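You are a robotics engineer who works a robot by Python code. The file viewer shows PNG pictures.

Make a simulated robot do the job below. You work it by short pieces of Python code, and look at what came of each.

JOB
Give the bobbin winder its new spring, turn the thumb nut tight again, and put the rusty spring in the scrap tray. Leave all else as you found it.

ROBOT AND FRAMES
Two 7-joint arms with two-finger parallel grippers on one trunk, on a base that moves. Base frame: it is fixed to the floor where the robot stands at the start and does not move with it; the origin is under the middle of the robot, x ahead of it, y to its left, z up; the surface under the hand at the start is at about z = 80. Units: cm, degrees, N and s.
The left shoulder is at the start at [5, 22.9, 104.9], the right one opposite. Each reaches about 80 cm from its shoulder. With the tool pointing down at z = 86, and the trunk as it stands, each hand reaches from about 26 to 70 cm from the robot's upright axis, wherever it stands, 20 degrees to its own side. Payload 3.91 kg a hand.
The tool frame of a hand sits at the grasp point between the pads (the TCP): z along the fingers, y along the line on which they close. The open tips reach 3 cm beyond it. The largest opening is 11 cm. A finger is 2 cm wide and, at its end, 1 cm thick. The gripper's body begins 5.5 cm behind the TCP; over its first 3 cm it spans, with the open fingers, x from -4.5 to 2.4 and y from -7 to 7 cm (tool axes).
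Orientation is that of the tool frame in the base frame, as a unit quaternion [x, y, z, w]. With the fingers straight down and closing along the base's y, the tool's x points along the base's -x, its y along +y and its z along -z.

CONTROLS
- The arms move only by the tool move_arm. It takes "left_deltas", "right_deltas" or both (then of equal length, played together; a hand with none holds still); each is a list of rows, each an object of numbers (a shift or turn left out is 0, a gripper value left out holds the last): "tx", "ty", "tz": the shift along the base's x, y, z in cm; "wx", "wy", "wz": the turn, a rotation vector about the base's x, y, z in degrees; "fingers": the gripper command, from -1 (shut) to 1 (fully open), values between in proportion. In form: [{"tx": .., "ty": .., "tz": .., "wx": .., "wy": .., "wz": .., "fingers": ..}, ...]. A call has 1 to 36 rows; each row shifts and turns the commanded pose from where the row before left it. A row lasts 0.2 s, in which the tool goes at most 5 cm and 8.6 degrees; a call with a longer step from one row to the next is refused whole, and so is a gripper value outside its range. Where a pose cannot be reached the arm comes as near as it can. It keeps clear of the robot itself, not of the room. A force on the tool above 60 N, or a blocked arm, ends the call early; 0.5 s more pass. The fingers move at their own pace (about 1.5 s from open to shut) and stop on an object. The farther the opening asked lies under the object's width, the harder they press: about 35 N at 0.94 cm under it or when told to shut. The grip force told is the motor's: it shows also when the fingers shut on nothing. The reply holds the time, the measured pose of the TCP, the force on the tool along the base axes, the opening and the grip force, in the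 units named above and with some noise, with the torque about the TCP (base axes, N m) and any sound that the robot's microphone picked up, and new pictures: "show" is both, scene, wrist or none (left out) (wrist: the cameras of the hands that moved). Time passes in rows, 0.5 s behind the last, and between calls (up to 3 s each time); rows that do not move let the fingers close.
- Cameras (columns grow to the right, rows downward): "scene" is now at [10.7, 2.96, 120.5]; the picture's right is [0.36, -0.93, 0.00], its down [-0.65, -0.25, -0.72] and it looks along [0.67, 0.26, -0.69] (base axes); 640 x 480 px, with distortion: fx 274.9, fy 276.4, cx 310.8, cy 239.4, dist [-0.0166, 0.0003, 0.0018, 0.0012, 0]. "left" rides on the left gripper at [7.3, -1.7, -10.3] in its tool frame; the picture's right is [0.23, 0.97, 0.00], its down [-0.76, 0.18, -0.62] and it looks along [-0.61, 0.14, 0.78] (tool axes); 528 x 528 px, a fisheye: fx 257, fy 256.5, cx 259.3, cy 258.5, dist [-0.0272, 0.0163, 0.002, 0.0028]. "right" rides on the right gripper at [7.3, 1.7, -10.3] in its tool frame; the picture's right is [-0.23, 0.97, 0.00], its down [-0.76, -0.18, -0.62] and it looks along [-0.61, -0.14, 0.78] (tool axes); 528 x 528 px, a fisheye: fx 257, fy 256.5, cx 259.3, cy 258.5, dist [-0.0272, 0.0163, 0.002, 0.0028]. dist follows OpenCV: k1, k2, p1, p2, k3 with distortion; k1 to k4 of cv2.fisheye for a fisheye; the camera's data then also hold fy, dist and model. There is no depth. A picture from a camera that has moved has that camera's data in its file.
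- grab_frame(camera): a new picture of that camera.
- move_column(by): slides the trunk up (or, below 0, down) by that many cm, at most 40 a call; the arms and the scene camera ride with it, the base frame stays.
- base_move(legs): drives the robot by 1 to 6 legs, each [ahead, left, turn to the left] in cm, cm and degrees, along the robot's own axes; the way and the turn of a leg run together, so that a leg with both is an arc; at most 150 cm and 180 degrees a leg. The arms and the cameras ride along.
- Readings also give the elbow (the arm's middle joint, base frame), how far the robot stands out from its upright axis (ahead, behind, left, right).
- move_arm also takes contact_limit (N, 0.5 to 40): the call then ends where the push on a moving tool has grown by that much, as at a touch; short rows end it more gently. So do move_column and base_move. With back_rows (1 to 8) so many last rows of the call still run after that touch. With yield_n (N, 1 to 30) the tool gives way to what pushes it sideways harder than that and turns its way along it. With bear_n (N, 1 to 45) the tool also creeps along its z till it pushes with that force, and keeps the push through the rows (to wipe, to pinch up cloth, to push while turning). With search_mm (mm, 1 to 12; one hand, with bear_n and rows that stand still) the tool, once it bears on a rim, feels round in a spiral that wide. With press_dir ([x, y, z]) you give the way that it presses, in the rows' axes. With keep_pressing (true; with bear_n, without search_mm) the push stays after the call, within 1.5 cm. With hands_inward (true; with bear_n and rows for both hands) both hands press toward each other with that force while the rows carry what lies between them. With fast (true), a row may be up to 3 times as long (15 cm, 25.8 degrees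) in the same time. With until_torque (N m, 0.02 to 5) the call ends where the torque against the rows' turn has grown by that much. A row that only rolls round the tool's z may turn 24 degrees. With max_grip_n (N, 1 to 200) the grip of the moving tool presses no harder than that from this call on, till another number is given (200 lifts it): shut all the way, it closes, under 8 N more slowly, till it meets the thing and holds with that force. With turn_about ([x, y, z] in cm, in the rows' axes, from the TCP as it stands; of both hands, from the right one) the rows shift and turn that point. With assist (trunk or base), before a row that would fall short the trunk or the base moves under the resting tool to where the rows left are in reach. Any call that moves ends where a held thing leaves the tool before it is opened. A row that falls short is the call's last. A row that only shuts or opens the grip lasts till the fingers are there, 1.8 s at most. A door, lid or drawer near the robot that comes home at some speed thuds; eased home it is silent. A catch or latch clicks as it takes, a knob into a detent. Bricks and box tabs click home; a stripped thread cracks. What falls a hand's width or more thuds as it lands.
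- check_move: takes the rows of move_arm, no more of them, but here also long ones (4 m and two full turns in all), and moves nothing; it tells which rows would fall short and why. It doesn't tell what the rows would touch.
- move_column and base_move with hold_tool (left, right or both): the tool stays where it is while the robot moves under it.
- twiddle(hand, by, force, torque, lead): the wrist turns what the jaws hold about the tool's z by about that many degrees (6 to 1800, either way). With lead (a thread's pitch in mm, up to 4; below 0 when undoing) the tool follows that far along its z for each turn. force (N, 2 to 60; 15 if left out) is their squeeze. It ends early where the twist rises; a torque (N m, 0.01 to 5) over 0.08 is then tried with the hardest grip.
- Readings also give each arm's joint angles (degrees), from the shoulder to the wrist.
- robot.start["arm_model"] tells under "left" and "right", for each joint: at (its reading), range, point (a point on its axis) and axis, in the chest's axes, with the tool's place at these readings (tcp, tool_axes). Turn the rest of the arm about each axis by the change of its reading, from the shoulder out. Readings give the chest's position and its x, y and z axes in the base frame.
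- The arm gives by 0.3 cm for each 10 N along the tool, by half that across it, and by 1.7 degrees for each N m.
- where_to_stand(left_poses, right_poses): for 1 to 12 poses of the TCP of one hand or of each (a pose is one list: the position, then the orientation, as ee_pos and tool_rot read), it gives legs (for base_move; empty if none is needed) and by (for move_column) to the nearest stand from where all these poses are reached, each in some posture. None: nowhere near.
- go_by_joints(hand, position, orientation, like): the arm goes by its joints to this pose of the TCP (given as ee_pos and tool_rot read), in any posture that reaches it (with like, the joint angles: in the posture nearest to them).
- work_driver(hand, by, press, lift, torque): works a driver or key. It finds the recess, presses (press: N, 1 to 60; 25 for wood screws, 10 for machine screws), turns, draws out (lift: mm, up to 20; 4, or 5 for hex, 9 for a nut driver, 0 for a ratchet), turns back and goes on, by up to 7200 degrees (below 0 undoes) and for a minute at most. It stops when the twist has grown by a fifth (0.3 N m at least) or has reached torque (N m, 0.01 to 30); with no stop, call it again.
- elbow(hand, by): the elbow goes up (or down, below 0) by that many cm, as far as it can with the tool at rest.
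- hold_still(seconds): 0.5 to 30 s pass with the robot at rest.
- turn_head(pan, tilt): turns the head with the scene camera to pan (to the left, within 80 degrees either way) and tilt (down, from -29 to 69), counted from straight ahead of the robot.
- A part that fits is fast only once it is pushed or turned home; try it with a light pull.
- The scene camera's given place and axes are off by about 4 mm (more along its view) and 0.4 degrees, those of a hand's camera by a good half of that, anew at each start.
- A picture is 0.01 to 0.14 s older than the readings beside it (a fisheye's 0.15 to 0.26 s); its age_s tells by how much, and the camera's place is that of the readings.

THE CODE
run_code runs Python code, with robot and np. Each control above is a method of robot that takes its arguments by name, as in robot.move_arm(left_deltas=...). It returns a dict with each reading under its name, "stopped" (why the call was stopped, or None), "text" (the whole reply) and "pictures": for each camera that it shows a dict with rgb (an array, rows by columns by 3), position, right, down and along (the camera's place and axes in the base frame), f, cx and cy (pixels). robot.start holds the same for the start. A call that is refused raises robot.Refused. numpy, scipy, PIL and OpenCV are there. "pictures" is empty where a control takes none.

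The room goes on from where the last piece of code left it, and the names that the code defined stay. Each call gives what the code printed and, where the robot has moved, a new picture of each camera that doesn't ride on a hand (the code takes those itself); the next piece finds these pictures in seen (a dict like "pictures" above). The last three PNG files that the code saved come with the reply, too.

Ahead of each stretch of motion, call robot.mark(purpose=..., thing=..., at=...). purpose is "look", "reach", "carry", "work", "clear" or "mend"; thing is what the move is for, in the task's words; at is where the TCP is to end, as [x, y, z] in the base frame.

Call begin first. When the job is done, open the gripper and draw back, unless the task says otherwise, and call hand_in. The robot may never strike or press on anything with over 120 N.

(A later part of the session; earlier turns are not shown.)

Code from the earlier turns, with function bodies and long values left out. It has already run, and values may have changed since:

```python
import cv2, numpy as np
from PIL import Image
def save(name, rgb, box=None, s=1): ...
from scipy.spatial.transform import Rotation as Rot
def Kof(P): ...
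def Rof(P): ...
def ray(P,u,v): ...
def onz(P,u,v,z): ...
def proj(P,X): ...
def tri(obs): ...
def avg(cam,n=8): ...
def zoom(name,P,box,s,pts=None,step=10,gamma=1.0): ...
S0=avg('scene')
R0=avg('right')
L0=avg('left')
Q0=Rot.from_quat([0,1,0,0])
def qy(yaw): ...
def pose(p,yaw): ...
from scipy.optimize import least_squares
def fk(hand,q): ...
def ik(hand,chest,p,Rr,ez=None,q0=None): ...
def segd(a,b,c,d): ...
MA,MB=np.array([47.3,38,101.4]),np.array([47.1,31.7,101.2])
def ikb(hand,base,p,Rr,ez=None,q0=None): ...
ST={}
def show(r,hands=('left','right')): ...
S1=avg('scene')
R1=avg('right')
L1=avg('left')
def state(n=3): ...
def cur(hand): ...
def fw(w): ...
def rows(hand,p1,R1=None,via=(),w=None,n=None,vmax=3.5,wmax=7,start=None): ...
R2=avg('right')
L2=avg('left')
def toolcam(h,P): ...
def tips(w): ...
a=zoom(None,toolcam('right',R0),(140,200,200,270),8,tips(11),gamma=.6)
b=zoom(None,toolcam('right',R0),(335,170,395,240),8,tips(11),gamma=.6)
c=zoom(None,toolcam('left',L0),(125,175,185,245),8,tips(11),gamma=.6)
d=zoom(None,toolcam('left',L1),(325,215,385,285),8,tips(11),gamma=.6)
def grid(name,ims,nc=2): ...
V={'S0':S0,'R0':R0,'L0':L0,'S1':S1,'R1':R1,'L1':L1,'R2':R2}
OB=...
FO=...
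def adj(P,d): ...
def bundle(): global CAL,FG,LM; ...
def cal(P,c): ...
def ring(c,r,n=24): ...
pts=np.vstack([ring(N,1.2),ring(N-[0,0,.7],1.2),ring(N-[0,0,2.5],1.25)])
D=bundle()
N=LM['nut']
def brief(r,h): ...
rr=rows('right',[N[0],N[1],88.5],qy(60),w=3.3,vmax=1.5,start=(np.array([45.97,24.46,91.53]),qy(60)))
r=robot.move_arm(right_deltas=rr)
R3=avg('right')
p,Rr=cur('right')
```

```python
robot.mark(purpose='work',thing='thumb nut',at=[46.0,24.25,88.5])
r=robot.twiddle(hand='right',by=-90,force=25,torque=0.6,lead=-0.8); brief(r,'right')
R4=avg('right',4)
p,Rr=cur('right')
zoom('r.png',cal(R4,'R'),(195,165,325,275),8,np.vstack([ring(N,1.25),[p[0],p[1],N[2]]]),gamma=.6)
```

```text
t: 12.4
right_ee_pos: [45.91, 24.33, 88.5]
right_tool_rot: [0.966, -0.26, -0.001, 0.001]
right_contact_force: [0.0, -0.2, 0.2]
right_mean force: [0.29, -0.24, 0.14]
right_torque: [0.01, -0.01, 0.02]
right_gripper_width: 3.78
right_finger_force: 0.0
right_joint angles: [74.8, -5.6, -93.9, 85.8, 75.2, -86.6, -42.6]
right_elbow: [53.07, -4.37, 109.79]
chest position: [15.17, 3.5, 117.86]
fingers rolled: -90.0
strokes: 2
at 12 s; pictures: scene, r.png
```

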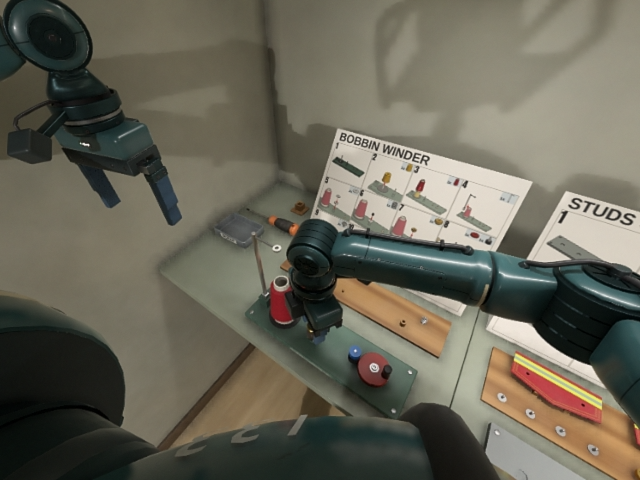

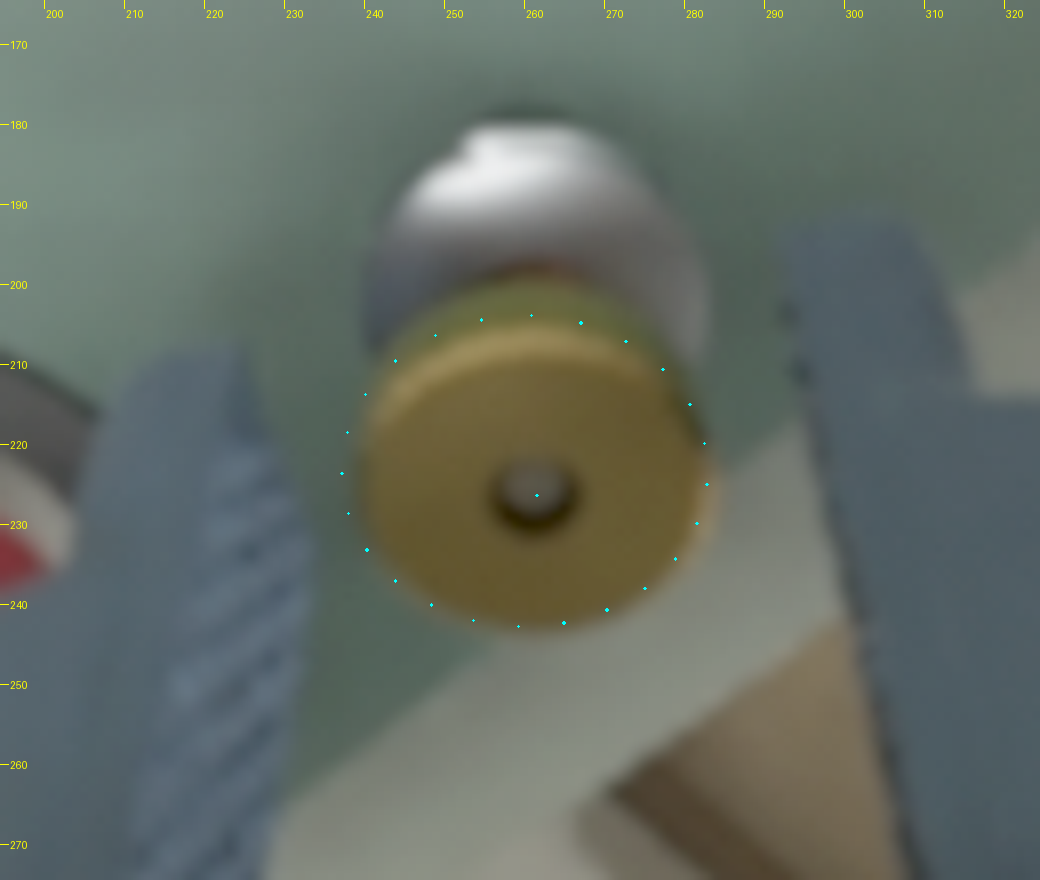

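```python
def yaw_of(h):
    p,Rr=cur(h); return (Rr*Q0.inv()).as_euler('zyx',degrees=True)
def roll(h,deg,dz=0,w=None,**kw):
    n=int(np.ceil(abs(deg)/23.0)); rr=[dict(wz=float(deg/n),tz=float(dz/n)) for _ in range(n)]
    if w is not None:
        for x in rr: x['fingers']=fw(w)
    return robot.move_arm(**{h+'_deltas':rr},**kw)
r=roll('right',-140,w=3.3); brief(r,'right')
R5=avg('right',4)
r=robot.twiddle(hand='right',by=-200,force=15,lead=-0.8); brief(r,'right'); print(yaw_of('right'))
R6=avg('right',4)
p,Rr=cur('right')
grid('g.png',[zoom(None,cal(P,'R'),(215,170,310,260),6,[[p[0],p[1],N[2]]],gamma=.6) for P in (R5,R6)])
```

```text
t: 14.4
right_ee_pos: [45.96, 24.32, 88.47]
right_tool_rot: [-0.085, 0.996, 0.0, -0.001]
right_contact_force: [0.0, 0.5, 0.5]
right_torque: [0.0, -0.04, 0.0]
right_gripper_width: 3.24
right_finger_force: 0.1
right_joint angles: [62.6, -6.0, -81.6, 85.7, 61.8, -98.2, 93.1]
right_elbow: [51.05, -5.05, 103.93]
right joints allow a turn about the tool's z of: [90.0, -270.0]
chest position: [15.18, 3.5, 117.88]
t: 20.5
right_ee_pos: [45.9, 24.32, 88.59]
right_tool_rot: [0.965, 0.261, -0.001, 0.002]
right_contact_force: [0.4, -0.9, -0.4]
right_mean force: [-0.07, 0.12, -1.91]
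right_torque: [-0.02, 0.04, -0.01]
right_gripper_width: 3.77
right_finger_force: 0.1
right_joint angles: [76.4, -5.9, -95.2, 85.8, 76.8, -85.6, -102.3]
right_elbow: [52.93, -4.74, 110.59]
chest position: [15.17, 3.5, 117.88]
fingers rolled: -200.0
strokes: 2
[-149.73    0.05   -0.25]
at 21 s; pictures: scene, g.png
```

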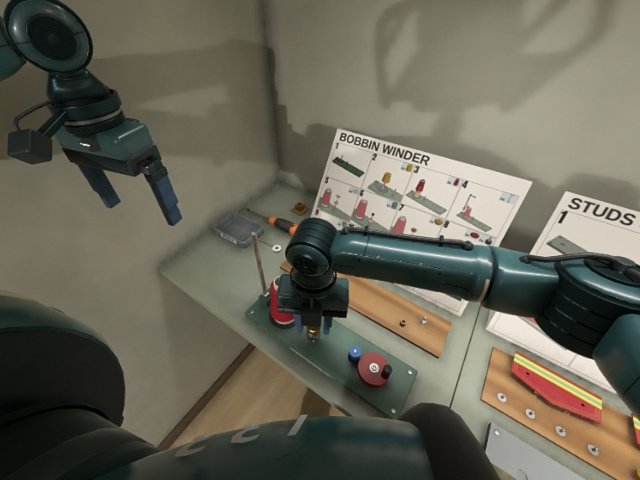

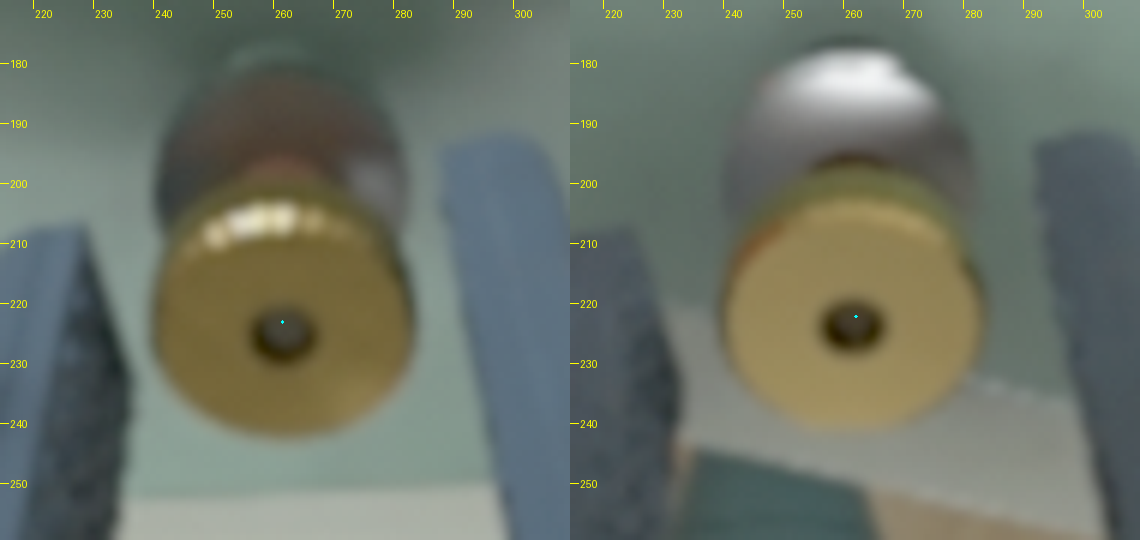

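```python
def upd(r): ST.update({k:v for k,v in r.items() if k!='pictures'})
undone=290
def undo_stroke(first=False):
    global undone
    back=[] if first else [dict(fingers=fw(3.3))]
    back+=[dict(wz=-200/9,tz=(0 if first else -0.13/9),fingers=fw(3.3)) for _ in range(9)]
    fwd=[dict(fingers=-1)]+[dict(wz=200/9,tz=0.18/9) for _ in range(9)]+[dict(tz=0)]*2
    r=robot.move_arm(right_deltas=back+[dict(tz=0)]+fwd,max_grip_n=20); upd(r); undone+=200
    print(undone,r['t'],r['stopped'],r['right_ee_pos'],yaw_of('right'),r['right_gripper_width'],r['right_finger_force'],r.get('right_mean force'),r['right_contact_force'],r['right_torque'],[l for l in r['text'].split('\n') if 'sound' in l or 'heard' in l])
    return r
r=undo_stroke(True); brief(r,'right')
R7=avg('right',4); zoom('r.png',cal(R7,'R'),(215,170,310,260),8,gamma=.6)
```

```text
490 25.9 None [46.01, 24.37, 88.63] [-149.73    0.11   -0.03] 2.36 20.4 [2.07, 2.72, -1.9] [2.4, 3.8, -2.6] [0.0, -0.02, -0.01] []
t: 25.9
right_ee_pos: [46.01, 24.37, 88.63]
right_tool_rot: [0.965, 0.261, -0.001, 0.0]
right_contact_force: [2.4, 3.8, -2.6]
right_mean force: [2.07, 2.72, -1.9]
right_torque: [0.0, -0.02, -0.01]
right_gripper_width: 2.36
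right_finger_force: 20.4
right_joint angles: [76.6, -5.8, -95.2, 85.9, 76.9, -85.4, -102.5]
right_elbow: [53.21, -4.79, 110.59]
right joints allow a turn about the tool's z of: [290.0, -70.0]
chest position: [15.2, 3.53, 117.86]
at 26 s; pictures: scene, r.png
```

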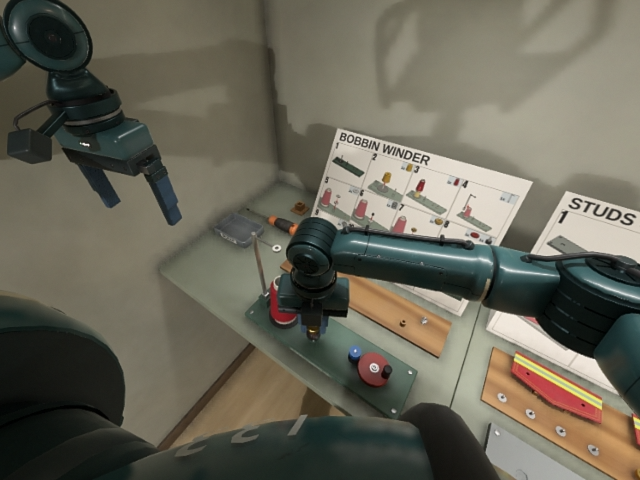

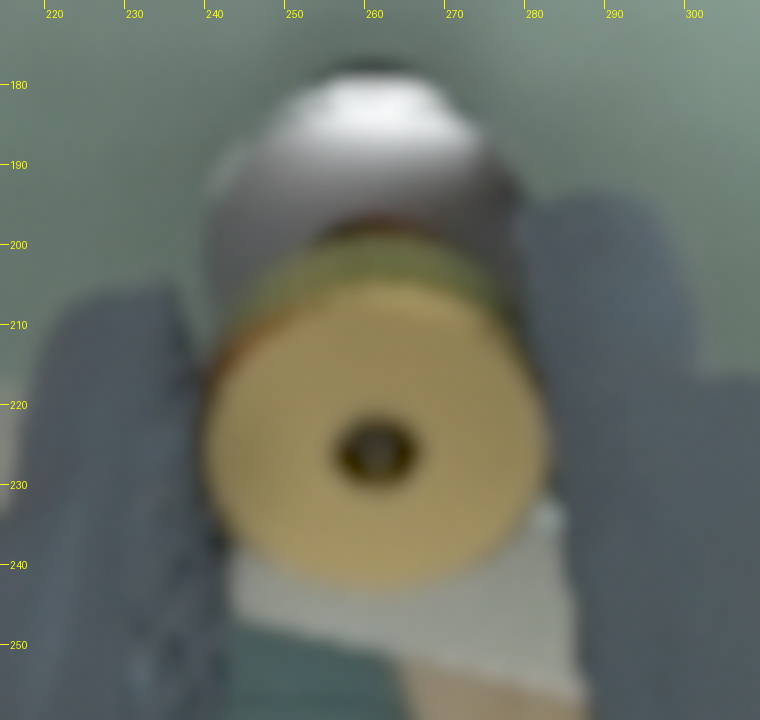

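```python
def undo_stroke(dxy=(0,0),down=0.16,up=0.22):
    global undone
    back=[dict(fingers=fw(3.3))]+[dict(wz=-200/9,tx=dxy[0]/9,ty=dxy[1]/9,tz=-down/9) for _ in range(9)]
    fwd=[dict(fingers=-1)]+[dict(wz=200/9,tz=up/9) for _ in range(9)]+[dict(tz=0)]*3
    r=robot.move_arm(right_deltas=back+fwd,max_grip_n=20); upd(r); undone+=200
    print(undone,r['t'],r['stopped'],r['right_ee_pos'],yaw_of('right'),r['right_gripper_width'],r['right_finger_force'],r.get('right_mean force'),r['right_torque'],[l for l in r['text'].split('\n') if 'sound' in l or 'heard' in l])
    return r
ims=[]
for i in range(3):
    r=undo_stroke((0.02,0.02) if i==0 else (0,0),0.12 if i==0 else 0.16)
    P=avg('right',4); ims.append(zoom(None,P,(215,170,310,260),6,gamma=.6))
    if r['stopped'] or r['right_mean force'][2]>-1.0: break
grid('g.png',ims)
```

```text
690 31.9 None [45.94, 24.39, 88.72] [-149.4    -0.31   -0.27] 2.4 20.8 [3.43, -0.28, -0.38] [0.05, -0.06, -0.01] []
at 32 s; pictures: scene, g.png
```

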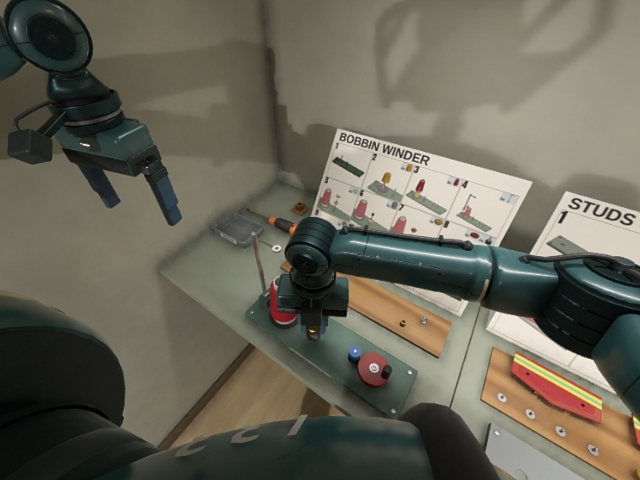

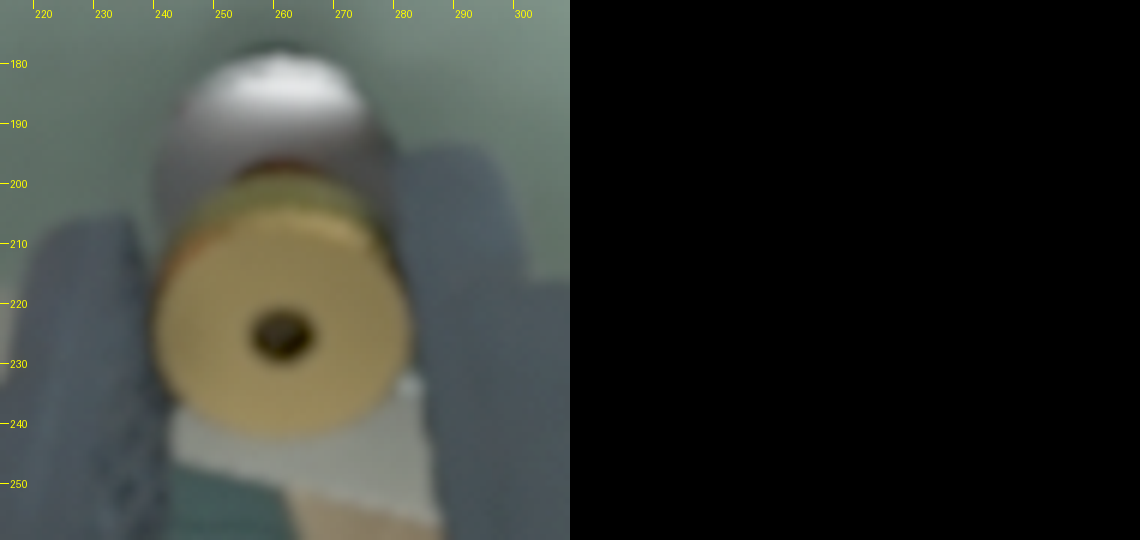

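```python
r=robot.move_arm(right_deltas=[dict(tz=0.1,tx=0.01)]*4+[dict(tz=0)]*3,contact_limit=5); brief(r,'right')
R8=avg('right',4); zoom('r.png',cal(R8,'R'),(215,160,310,260),8,gamma=.6)
```

```text
t: 33.1
right_ee_pos: [45.94, 24.39, 88.72]
right_tool_rot: [0.965, 0.263, 0.002, 0.004]
right_contact_force: [1.2, -0.5, 0.0]
right_torque: [-0.07, -0.03, 0.04]
right_gripper_width: 2.4
right_finger_force: 20.5
right_joint angles: [76.3, -6.1, -94.8, 85.6, 76.5, -86.2, -102.7]
right_elbow: [52.93, -4.74, 110.56]
right joints allow a turn about the tool's z of: [290.0, -70.0]
chest position: [15.06, 3.52, 117.82]
stopped in row 4 (right hand): the force on the tool changed by as much as was asked; the commanded pose now lies on the row's line, as far along as the tool got
at 33 s; pictures: scene, r.png
```

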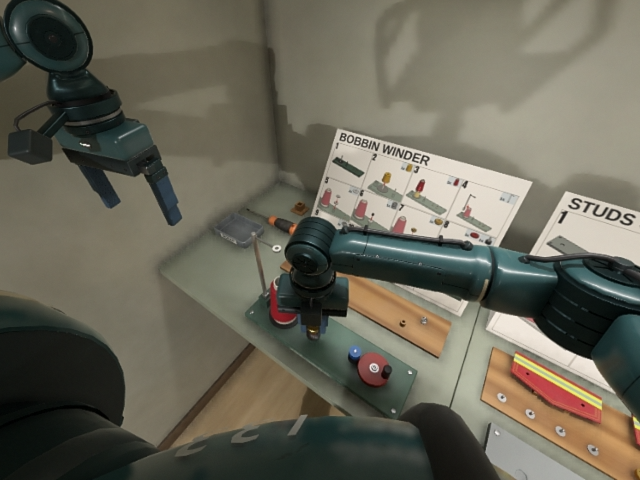

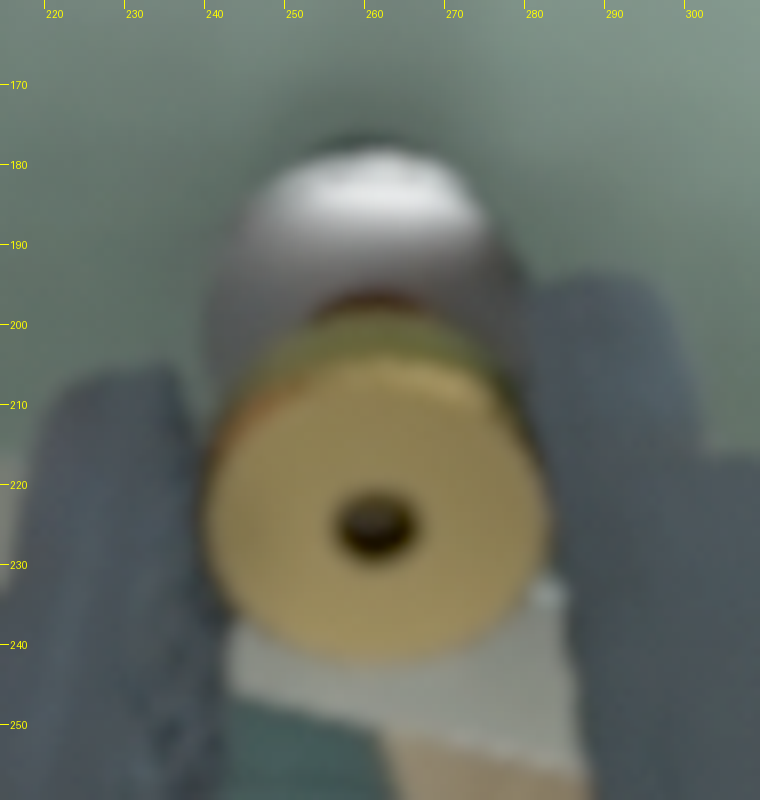

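```python
ims=[]
for i in range(4):
    r=undo_stroke((0,0),0.0 if i==0 else 0.30,0.36)
    P=avg('right',4); ims.append(zoom(None,P,(215,170,310,260),6,gamma=.6))
    if r['stopped'] or r['right_mean force'][2]>-1.5: break
grid('g.png',ims)
```

```text
890 38.9 None [45.93, 24.37, 88.75] [-149.62   -0.22    0.06] 2.35 20.5 [3.96, 3.91, -7.33] [0.06, -0.04, 0.01] []
1090 45.1 None [45.94, 24.38, 88.77] [-149.62   -0.2    -0.3 ] 2.38 21.0 [0.0, 0.01, -5.46] [0.0, -0.01, 0.02] []
1290 51.5 None [46.02, 24.36, 88.87] [-149.51   -0.31   -0.27] 2.39 20.9 [3.71, -0.46, -4.91] [0.02, -0.03, 0.0] []
1490 57.9 None [46.01, 24.36, 89.24] [-149.62   -0.28   -0.16] 2.33 20.3 [2.37, 0.96, -1.04] [0.07, -0.09, 0.01] []
at 58 s; pictures: scene, g.png
```

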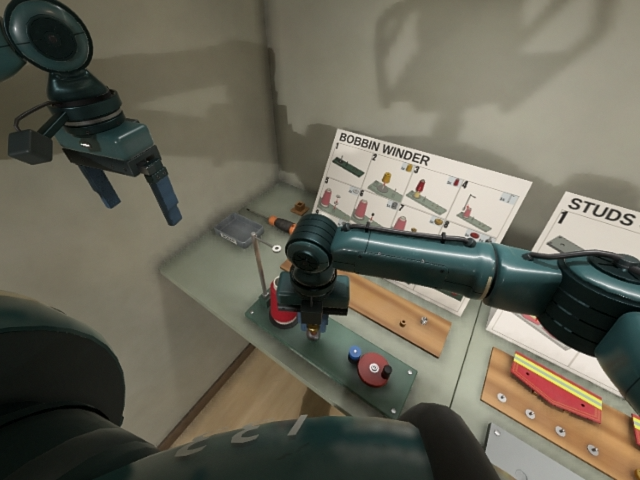

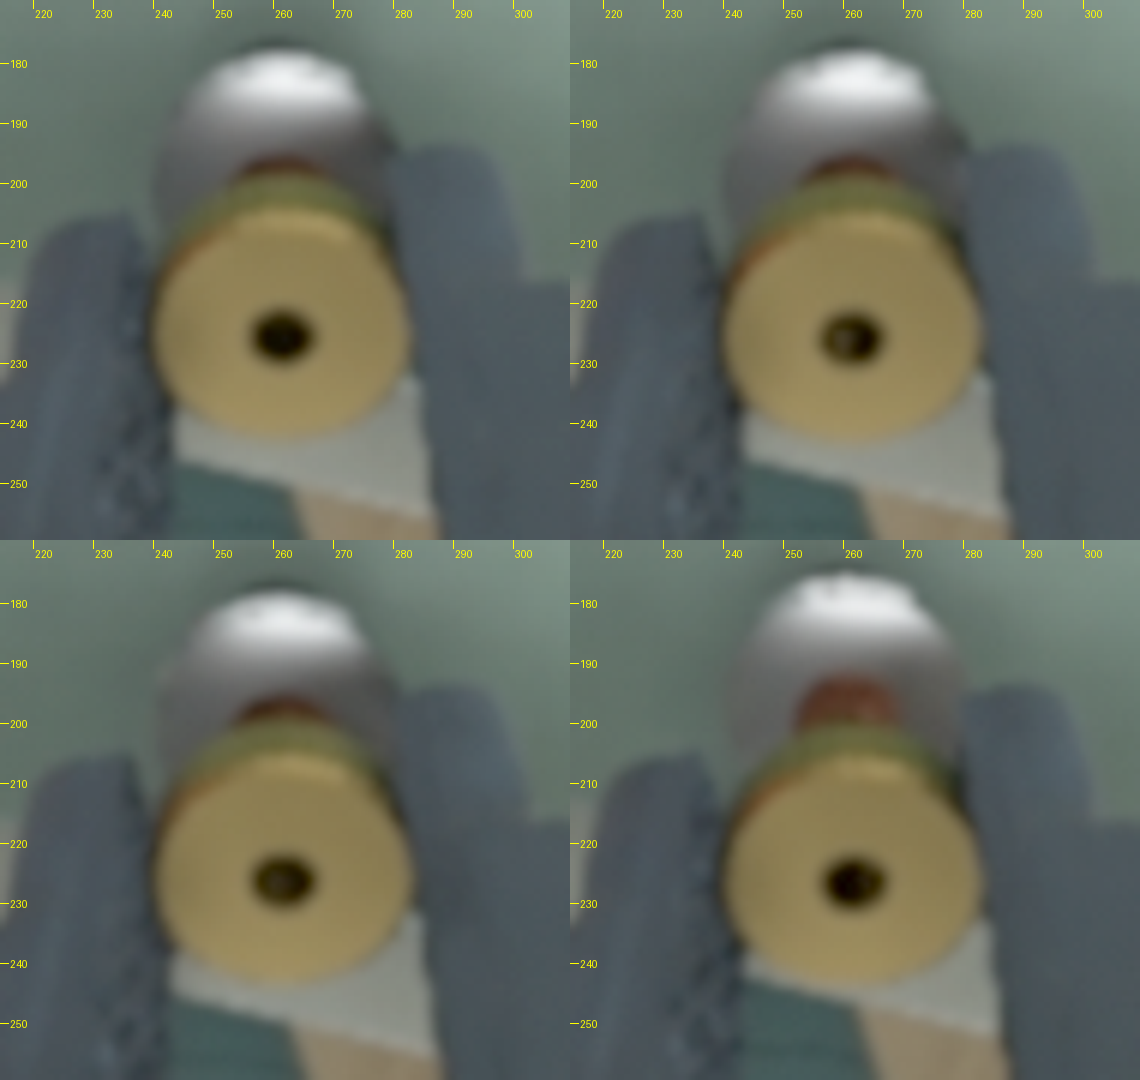

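```python
R9=avg('right',6); NUTPOSE=cur('right')
robot.mark(purpose='carry',thing='thumb nut',at=[46,-10,98])
r=robot.move_arm(right_deltas=[dict(tz=0.2),dict(tz=0.4),dict(tz=0.5),dict(tz=0.5),dict(tz=0.4)],contact_limit=8); brief(r,'right')
R10=avg('right',6); L3=avg('left',6)
grid('g.png',[zoom(None,R10,(215,150,310,250),6,gamma=.6),zoom(None,L3,(55,110,115,170),10,gamma=.7)])
rR=rows('right',[46,-10,98],via=[[46,20,98]],n=18)
rL=rows('left',[45.97,24.37,92],qy(60),via=[[39,30,113],[46,24,110]],w=2.6,n=18)
print(robot.check_move(right_deltas=rR,left_deltas=rL)['text'])
```

```text
t: 59.4
right_ee_pos: [45.86, 24.17, 91.19]
right_tool_rot: [0.965, 0.261, 0.0, 0.003]
right_contact_force: [-0.2, 0.7, 0.2]
right_torque: [0.02, -0.02, 0.02]
right_gripper_width: 2.33
right_finger_force: 20.6
right_joint angles: [78.5, -5.5, -92.7, 87.6, 78.7, -88.3, -101.7]
right_elbow: [53.89, -4.61, 111.54]
right joints allow a turn about the tool's z of: [280.0, -70.0]
chest position: [14.93, 3.45, 117.93]
left hand would fall short: row 16, 17, 18 (row 16: joint 1, 2 at its end (1 is at the shoulder); short by 0.5 cm and 0.0 degrees; the last pose is in reach with the trunk moved by -25.0 cm; with assist the robot looks for a place from which the rows are in reach)
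right hand would fall short: row 16, 17 (row 16: joint 4 at its end (1 is at the shoulder); short by 0.7 cm and 0.0 degrees; the last pose is in reach with the trunk moved by -10.0 cm; with assist the robot looks for a place from which the rows are in reach)
at 59 s; pictures: scene, g.png
```

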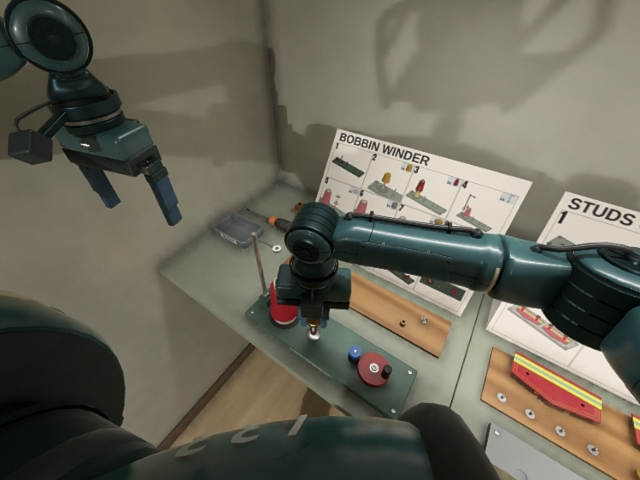

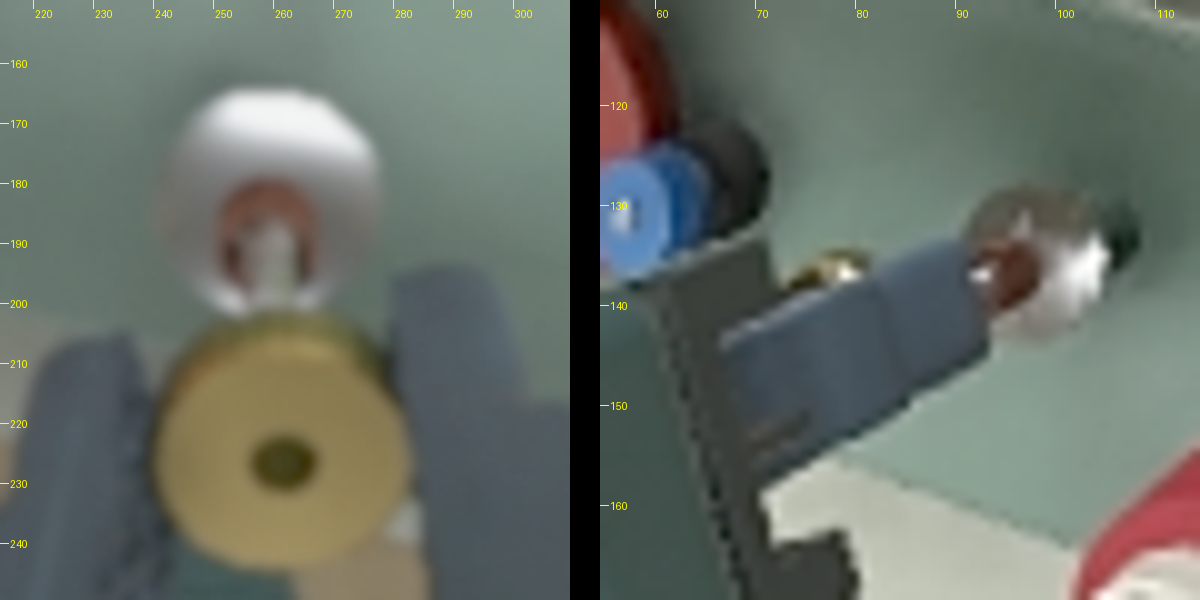

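```python
rR=rows('right',[50,-16,98],via=[[47,20,98]],vmax=4.5)
c=robot.check_move(right_deltas=rR); print(c['text'])
if 'every row' not in c['text']:
    rR=rows('right',[53,-16,98],qy(170),via=[[47,20,98]],vmax=4.5); c=robot.check_move(right_deltas=rR); print(c['text'])
def basenow():
    ax=np.array(ST['chest axes']); return (*ST['chest position'],np.degrees(np.arctan2(ax[0,1],ax[0,0])))
def fkb(h,q):
    ax=np.array(ST['chest axes']).T; c=np.array(ST['chest position']); x,R,pts=fk(h,q); return ax@x+c,ax@R,pts@ax.T+c
qg=ikb('left',basenow(),[46,24.4,109],qy(60),120,[85,40,-80,122,80,-85,120]); print(qg)
qa=np.array(ST['left_joint angles'])
for s in np.linspace(0,1,9):
    x,R,pts=fkb('left',qa+(qg[0]-qa)*s); print(x,R[:,2],pts[3])
```

```text
every row is in reach
(array([  93.,   39.,  -73.,  120.,  102., -105.,  129.]), 0.0, array([ 33.7 ,  50.64, 120.  ]), np.float64(23.6))
[ 36.32  49.   111.29] [-0. -0. -1.] [  7.12  55.57 127.75]
[ 36.16  48.7  109.32] [ 0.04 -0.12 -0.99] [  6.38  56.58 123.11]
[ 37.2   46.98 107.49] [ 0.06 -0.22 -0.97] [  7.52  57.28 118.7 ]
[ 39.09  44.07 106.26] [ 0.06 -0.31 -0.95] [ 10.37  57.61 115.08]
[ 41.31  40.3  105.87] [ 0.04 -0.35 -0.93] [ 14.54  57.49 112.76]
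[ 43.35  36.05 106.24] [ 0.01 -0.35 -0.94] [ 19.53  56.83 112.06]
[ 44.85  31.75 107.09] [-0.02 -0.29 -0.96] [ 24.74  55.55 113.1 ]
[ 45.73  27.85 108.09] [-0.03 -0.17 -0.98] [ 29.58  53.55 115.79]
[ 46.13  24.77 109.02] [-0. -0. -1.] [ 33.51  50.82 119.84]
at 59 s; pictures: scene
```

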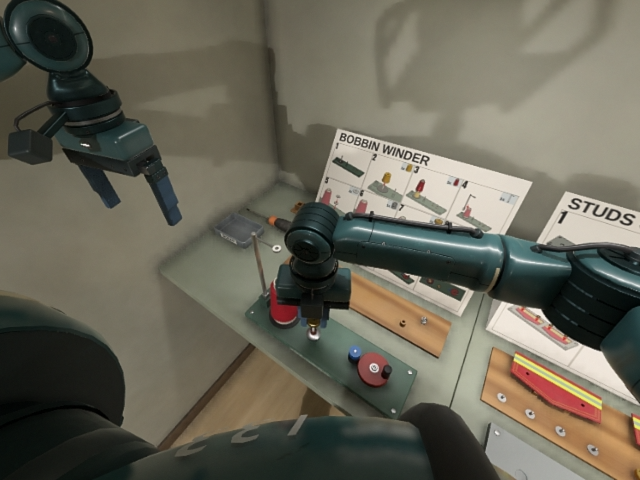

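```python
robot.mark(purpose='carry',thing='thumb nut',at=[50,-16,98])
r=robot.move_arm(right_deltas=rR,left_deltas=[dict(fingers=fw(2.4)) for _ in rR]); upd(r); print(r['stopped'],r['right_ee_pos'],r['right_gripper_width'],r['right_joint angles'],r['right_elbow'])
L4=avg('left'); S4=avg('scene')
qg=ikb('left',basenow(),[42,25,110],qy(60),120,[85,40,-80,122,80,-85,120]); print(qg)
qa=np.array(ST['left_joint angles'])
dm=min(segd(x+R[:,2]*3,x-R[:,2]*6,MA,MB) for x,R,pts in [fkb('left',qa+(qg[0]-qa)*s) for s in np.linspace(0,1,21)]); print(dm)
if dm>5 and not r['stopped']:
    robot.mark(purpose='reach',thing='rusty spring',at=[45.97,24.37,87.5])
    r=robot.go_by_joints(hand='left',position=[42,25,110],orientation=[float(x) for x in qy(60).as_quat()],like=[float(x) for x in qg[0]]); brief(r,'left')
    L5=avg('left'); save('l.png',L5['rgb'],None,2)
grid('g.png',[zoom(None,L4,(70,115,115,160),12,gamma=.7),zoom(None,S4,(290,310,335,355),12,gamma=.7)])
```

```text
None [50.01, -16.08, 98.23] 2.33 [81.8, 80.0, -83.7, 140.8, 87.6, -90.2, -134.5] [40.63, -44.52, 117.57]
(array([  93.,   42.,  -69.,  128.,  106., -106.,  134.]), 0.0, array([ 32.27,  51.99, 120.  ]), np.float64(25.0))
6.582047943606282
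t: 66.7
left_ee_pos: [42.06, 25.05, 109.96]
left_tool_rot: [-0.501, 0.865, -0.001, 0.001]
left_contact_force: [2.0, 0.1, 0.4]
left_torque: [0.0, 0.05, 0.0]
left_gripper_width: 2.36
left_finger_force: 0.1
left_joint angles: [92.4, 42.0, -68.3, 128.3, 106.3, -106.9, 134.2]
left_elbow: [32.14, 51.85, 119.83]
chest position: [15.05, 3.51, 118.01]
at 67 s; pictures: scene, l.png, g.png
```

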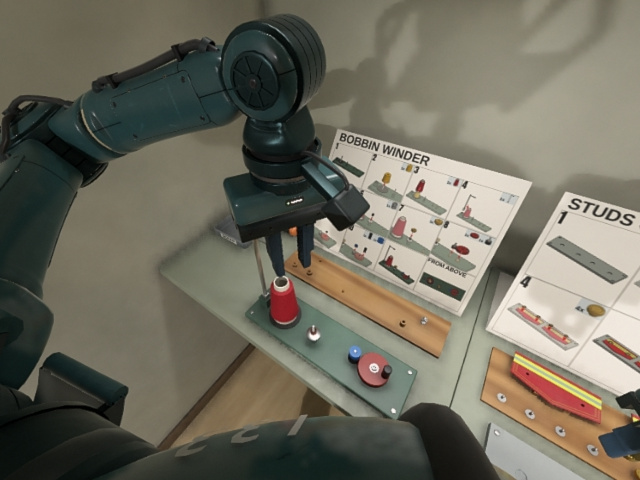

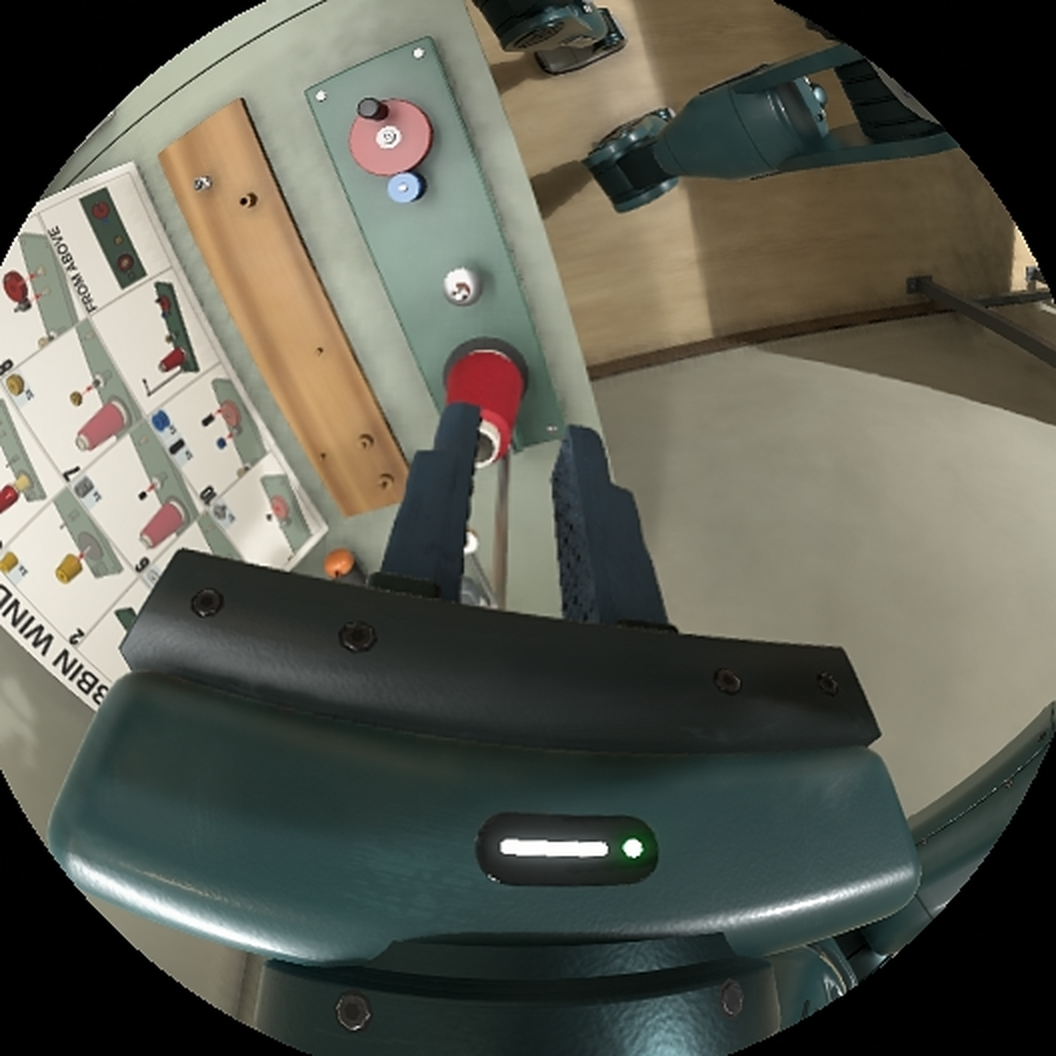

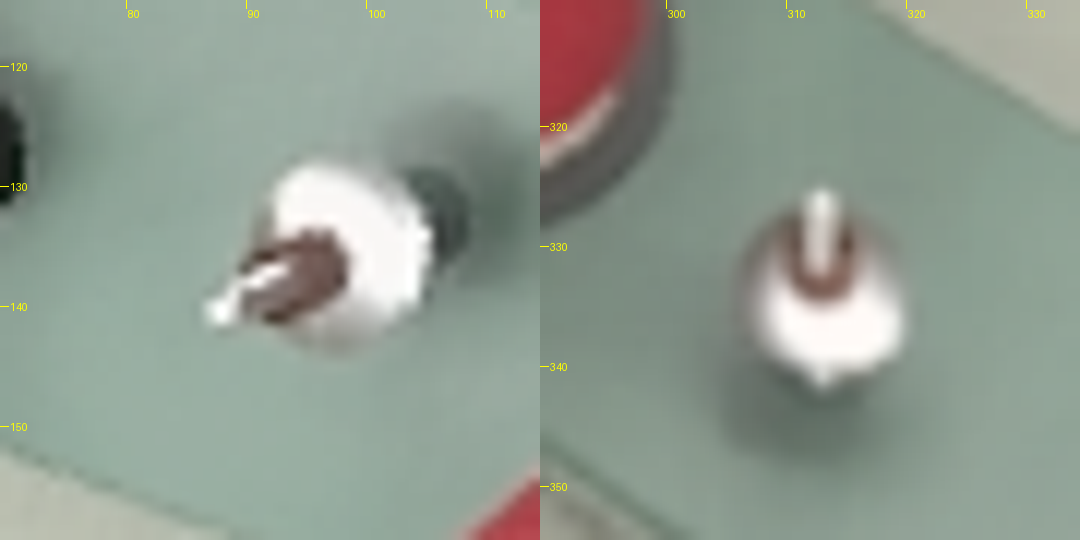

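```python
rr=rows('left',[46.0,24.35,90.5],qy(60),via=[[44.5,23.5,100]],vmax=3)
c=robot.check_move(left_deltas=rr); print(c['text'])
if 'every row' in c['text']:
    r=robot.move_arm(left_deltas=rr); brief(r,'left')
    L6=avg('left')
    PP=np.array([46.0,24.33,0])
    pts=np.vstack([ring(PP+[0,0,86.55],.25,8),ring(PP+[0,0,85.6],.55,12),ring(PP+[0,0,84.1],.55,12),ring(PP+[0,0,83.8],1.3)])
    grid('g.png',[zoom(None,cal(L6,'L'),(230,165,290,225),9,pts),zoom(None,L6,(230,165,290,225),9,gamma=.7),zoom(None,cal(L4,'L'),(75,118,115,158),13.5,pts),zoom(None,cal(R10,'R'),(230,155,290,215),9,pts)])
    save('l.png',L6['rgb'],None,2)
```

```text
every row is in reach
t: 69.1
left_ee_pos: [46.06, 24.38, 90.36]
left_tool_rot: [-0.501, 0.865, 0.0, 0.0]
left_contact_force: [0.6, -0.6, 0.3]
left_torque: [0.03, 0.0, -0.01]
left_gripper_width: 2.36
left_finger_force: 0.2
left_joint angles: [74.0, 40.2, -89.5, 121.6, 74.5, -88.1, 126.6]
left_elbow: [32.15, 50.75, 111.01]
left joints allow a turn about the tool's z of: [300.0, -50.0]
chest position: [15.06, 3.5, 117.98]
at 69 s; pictures: scene, g.png, l.png
```

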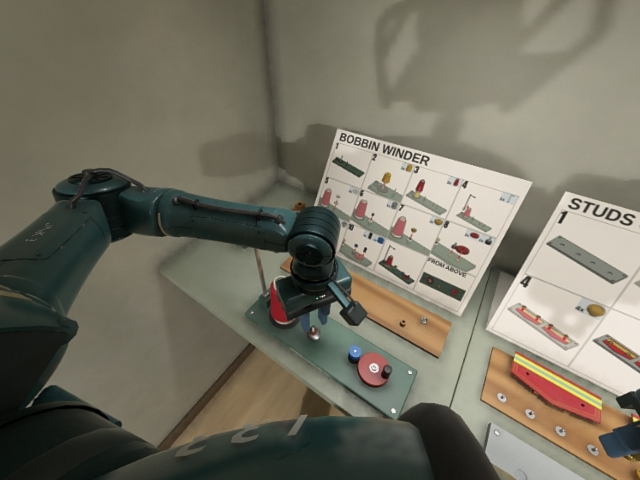

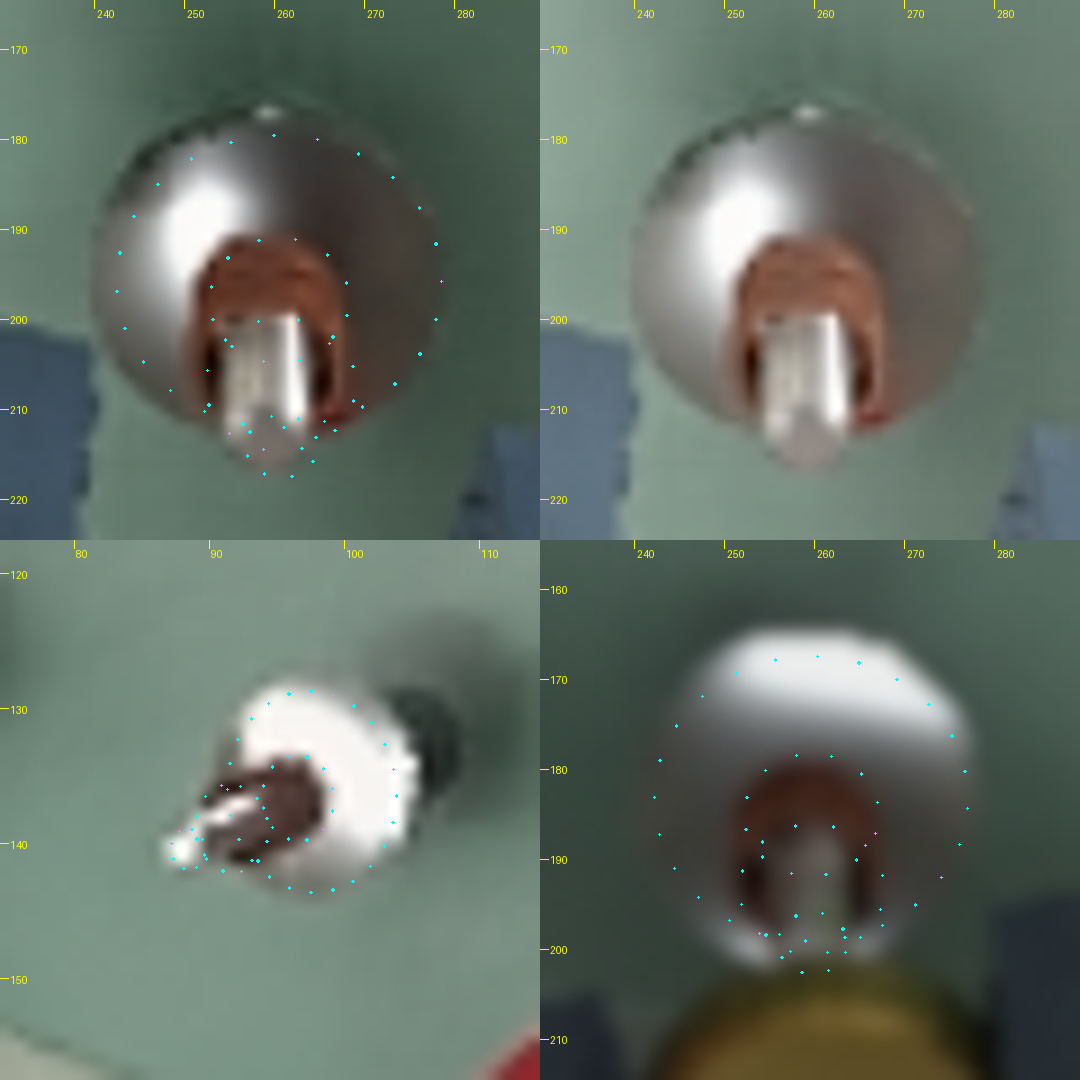

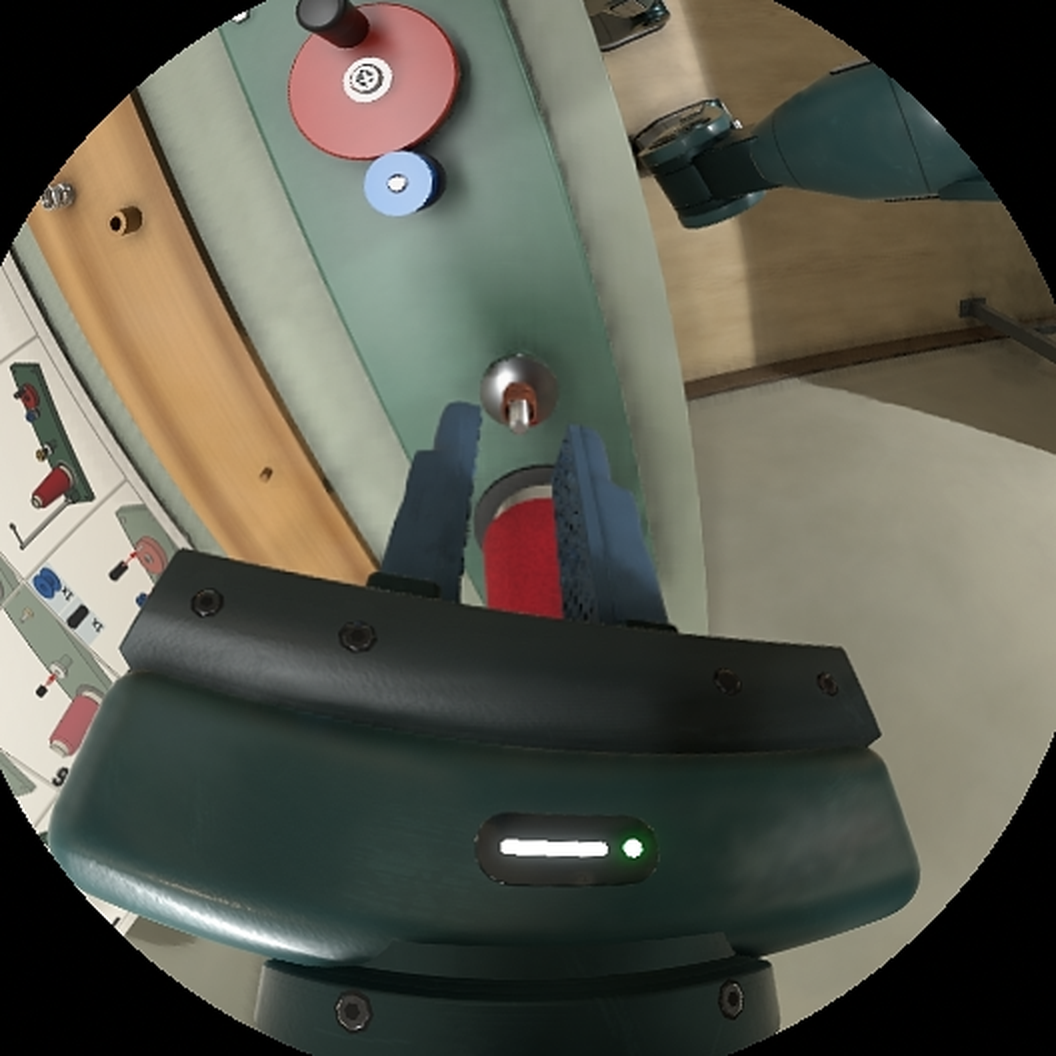

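```python
print(tri([(cal(L6,'L'),259.3,213.2),(cal(L4,'L'),87.8,140.5),(cal(S4,'S'),312.9,326.2)]), onz(cal(L6,'L'),259.3,213.2,86.5))
rr=rows('left',[46.04,24.32,87.4],vmax=1.0,w=2.0)
r=robot.move_arm(left_deltas=rr,contact_limit=5); brief(r,'left')
L7=avg('left'); P7=cur('left')
if not r['stopped']:
    r=robot.move_arm(left_deltas=[dict(fingers=-1),dict(tz=0),dict(tz=0)],max_grip_n=10); brief(r,'left')
L8=avg('left'); P8=cur('left')
grid('g.png',[zoom(None,P,(225,185,295,255),8,gamma=.7) for P in (L7,L8)])
```

```text
(array([46.04, 24.25, 86.59]), [0.04, 0.02, 0.04]) [46.08 24.26 86.5 ]
t: 70.8
left_ee_pos: [46.06, 24.2, 87.5]
left_tool_rot: [-0.501, 0.865, 0.0, 0.0]
left_contact_force: [0.9, -0.8, 0.0]
left_torque: [0.01, -0.01, 0.0]
left_gripper_width: 1.98
left_finger_force: 0.0
left_joint angles: [70.7, 39.8, -91.5, 119.8, 70.2, -85.5, 126.0]
left_elbow: [32.17, 50.82, 109.68]
left joints allow a turn about the tool's z of: [300.0, -50.0]
chest position: [15.05, 3.5, 117.98]
t: 72.1
left_ee_pos: [46.03, 24.24, 87.49]
left_tool_rot: [-0.501, 0.865, 0.0, 0.0]
left_contact_force: [-0.5, -0.2, 0.4]
left_mean force: [-0.24, -0.21, -0.22]
left_torque: [0.02, 0.02, -0.04]
left_gripper_width: 1.12
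left_finger_force: 12.8
left_joint angles: [70.7, 39.9, -91.5, 119.8, 70.1, -85.4, 125.9]
left_elbow: [32.11, 50.64, 109.67]
left joints allow a turn about the tool's z of: [300.0, -50.0]
chest position: [15.05, 3.5, 117.98]
at 72 s; pictures: scene, g.png
```

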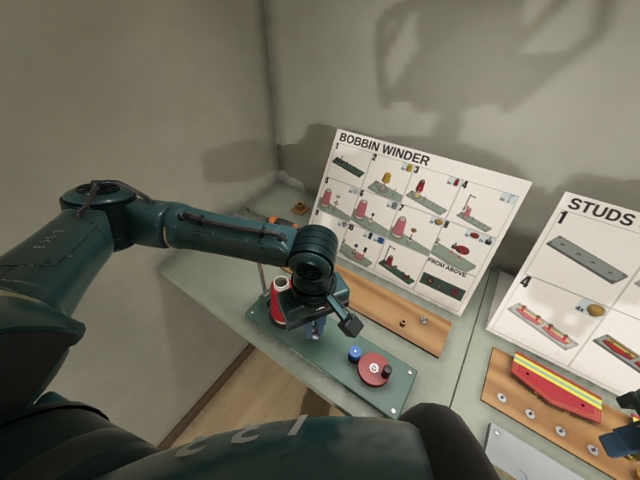

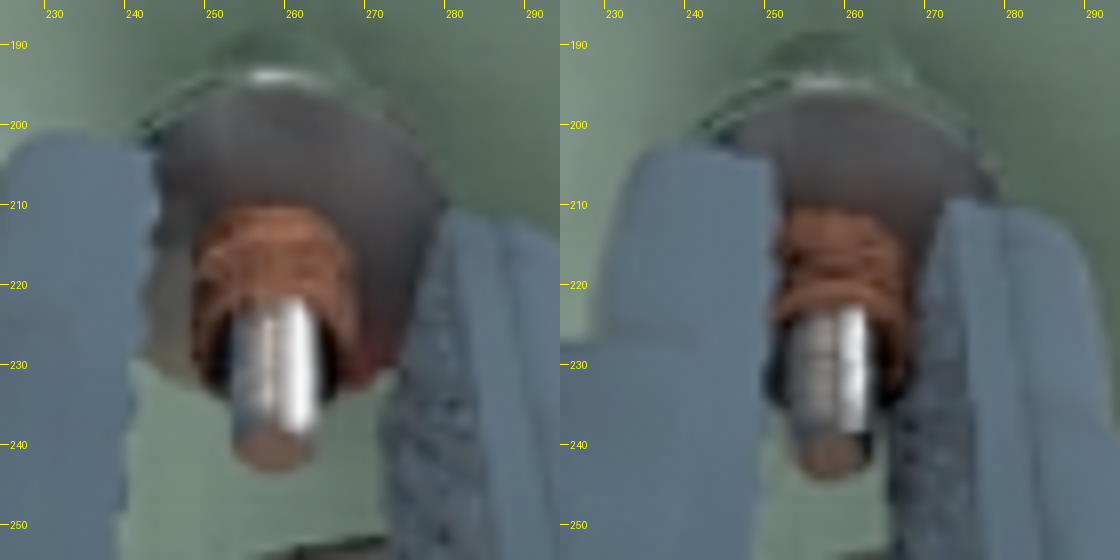

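```python
robot.mark(purpose='carry',thing='rusty spring',at=[60,59.5,83.9])
r=robot.move_arm(left_deltas=[dict(tz=z) for z in (.2,.4,.5,.5,.5,.5,.5,.4)],contact_limit=6); brief(r,'left')
L9=avg('left'); P9=cur('left')
zoom('l.png',L9,(225,165,295,255),8,gamma=.7)
def boxpts(x,y,z):
    g=[np.linspace(a,b,max(2,int((b-a)/1.0)+1)) for a,b in (x,y,z)]; return np.array(np.meshgrid(*g)).reshape(3,-1).T
def handpts(h):
    s=1 if h=='right' else -1
    return np.vstack([boxpts((-1,1),(-2.8,2.8),(-5.5,3.6)),boxpts((-2.4,2.4),(-6,6),(-10,-5.5)),boxpts((-4.5,0),(-2,2),(-11,-5.5)),boxpts((-3.3,3.3),(-3.3,3.3),(-23,-10)),boxpts((6,10.5),(1.9*s-2,1.9*s+2),(-14,-9))])
from scipy.spatial import cKDTree
def line(a,b,n=25): return np.linspace(np.array(a,float),np.array(b,float),n)
OBS=cKDTree(np.vstack([line([47.25,38,82],[47.25,38,101.8]),line([47.25,38,101.4],[47.25,31.7,101.4])]+[ring([47.25,32.5,z],r_) for z,r_ in zip(np.linspace(82,92.5,11),np.linspace(2.9,1.8,11))]))
def clear(h,rr):
    p,Rr=cur(h); H=handpts(h); out=[]
    for x in rr:
        p=p+[x.get(k,0) for k in('tx','ty','tz')]; Rr=Rot.from_rotvec([x.get(k,0) for k in('wx','wy','wz')],degrees=True)*Rr
        out.append(OBS.query(Rr.apply(H)+p)[0].min())
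    return np.array(out).round(1)
rr=rows('left',[60,59.5,85.2],qy(45),via=[[45,19,117],[50,36,116],[58,59,110]],vmax=4.7)
print(len(rr),clear('left',rr),robot.check_move(left_deltas=rr)['text'])
```

```text
t: 74.1
left_ee_pos: [45.98, 24.27, 90.89]
left_tool_rot: [-0.501, 0.865, -0.001, 0.0]
left_contact_force: [-0.4, -0.7, 0.6]
left_torque: [-0.02, 0.0, 0.02]
left_gripper_width: 1.12
left_finger_force: 12.8
left_joint angles: [73.7, 40.2, -88.4, 122.0, 74.7, -89.0, 126.7]
left_elbow: [32.42, 50.94, 111.01]
left joints allow a turn about the tool's z of: [300.0, -50.0]
chest position: [15.05, 3.5, 117.98]
22 [ 2.8  3.1  3.4  4.5  6.5  5.6  4.8  5.   6.   6.3  6.1  7.4 10.  13.1
 12.3 11.6 11.7 12.5 13.3 13.7 13.9 13.9] every row is in reach
at 74 s; pictures: scene, l.png
```

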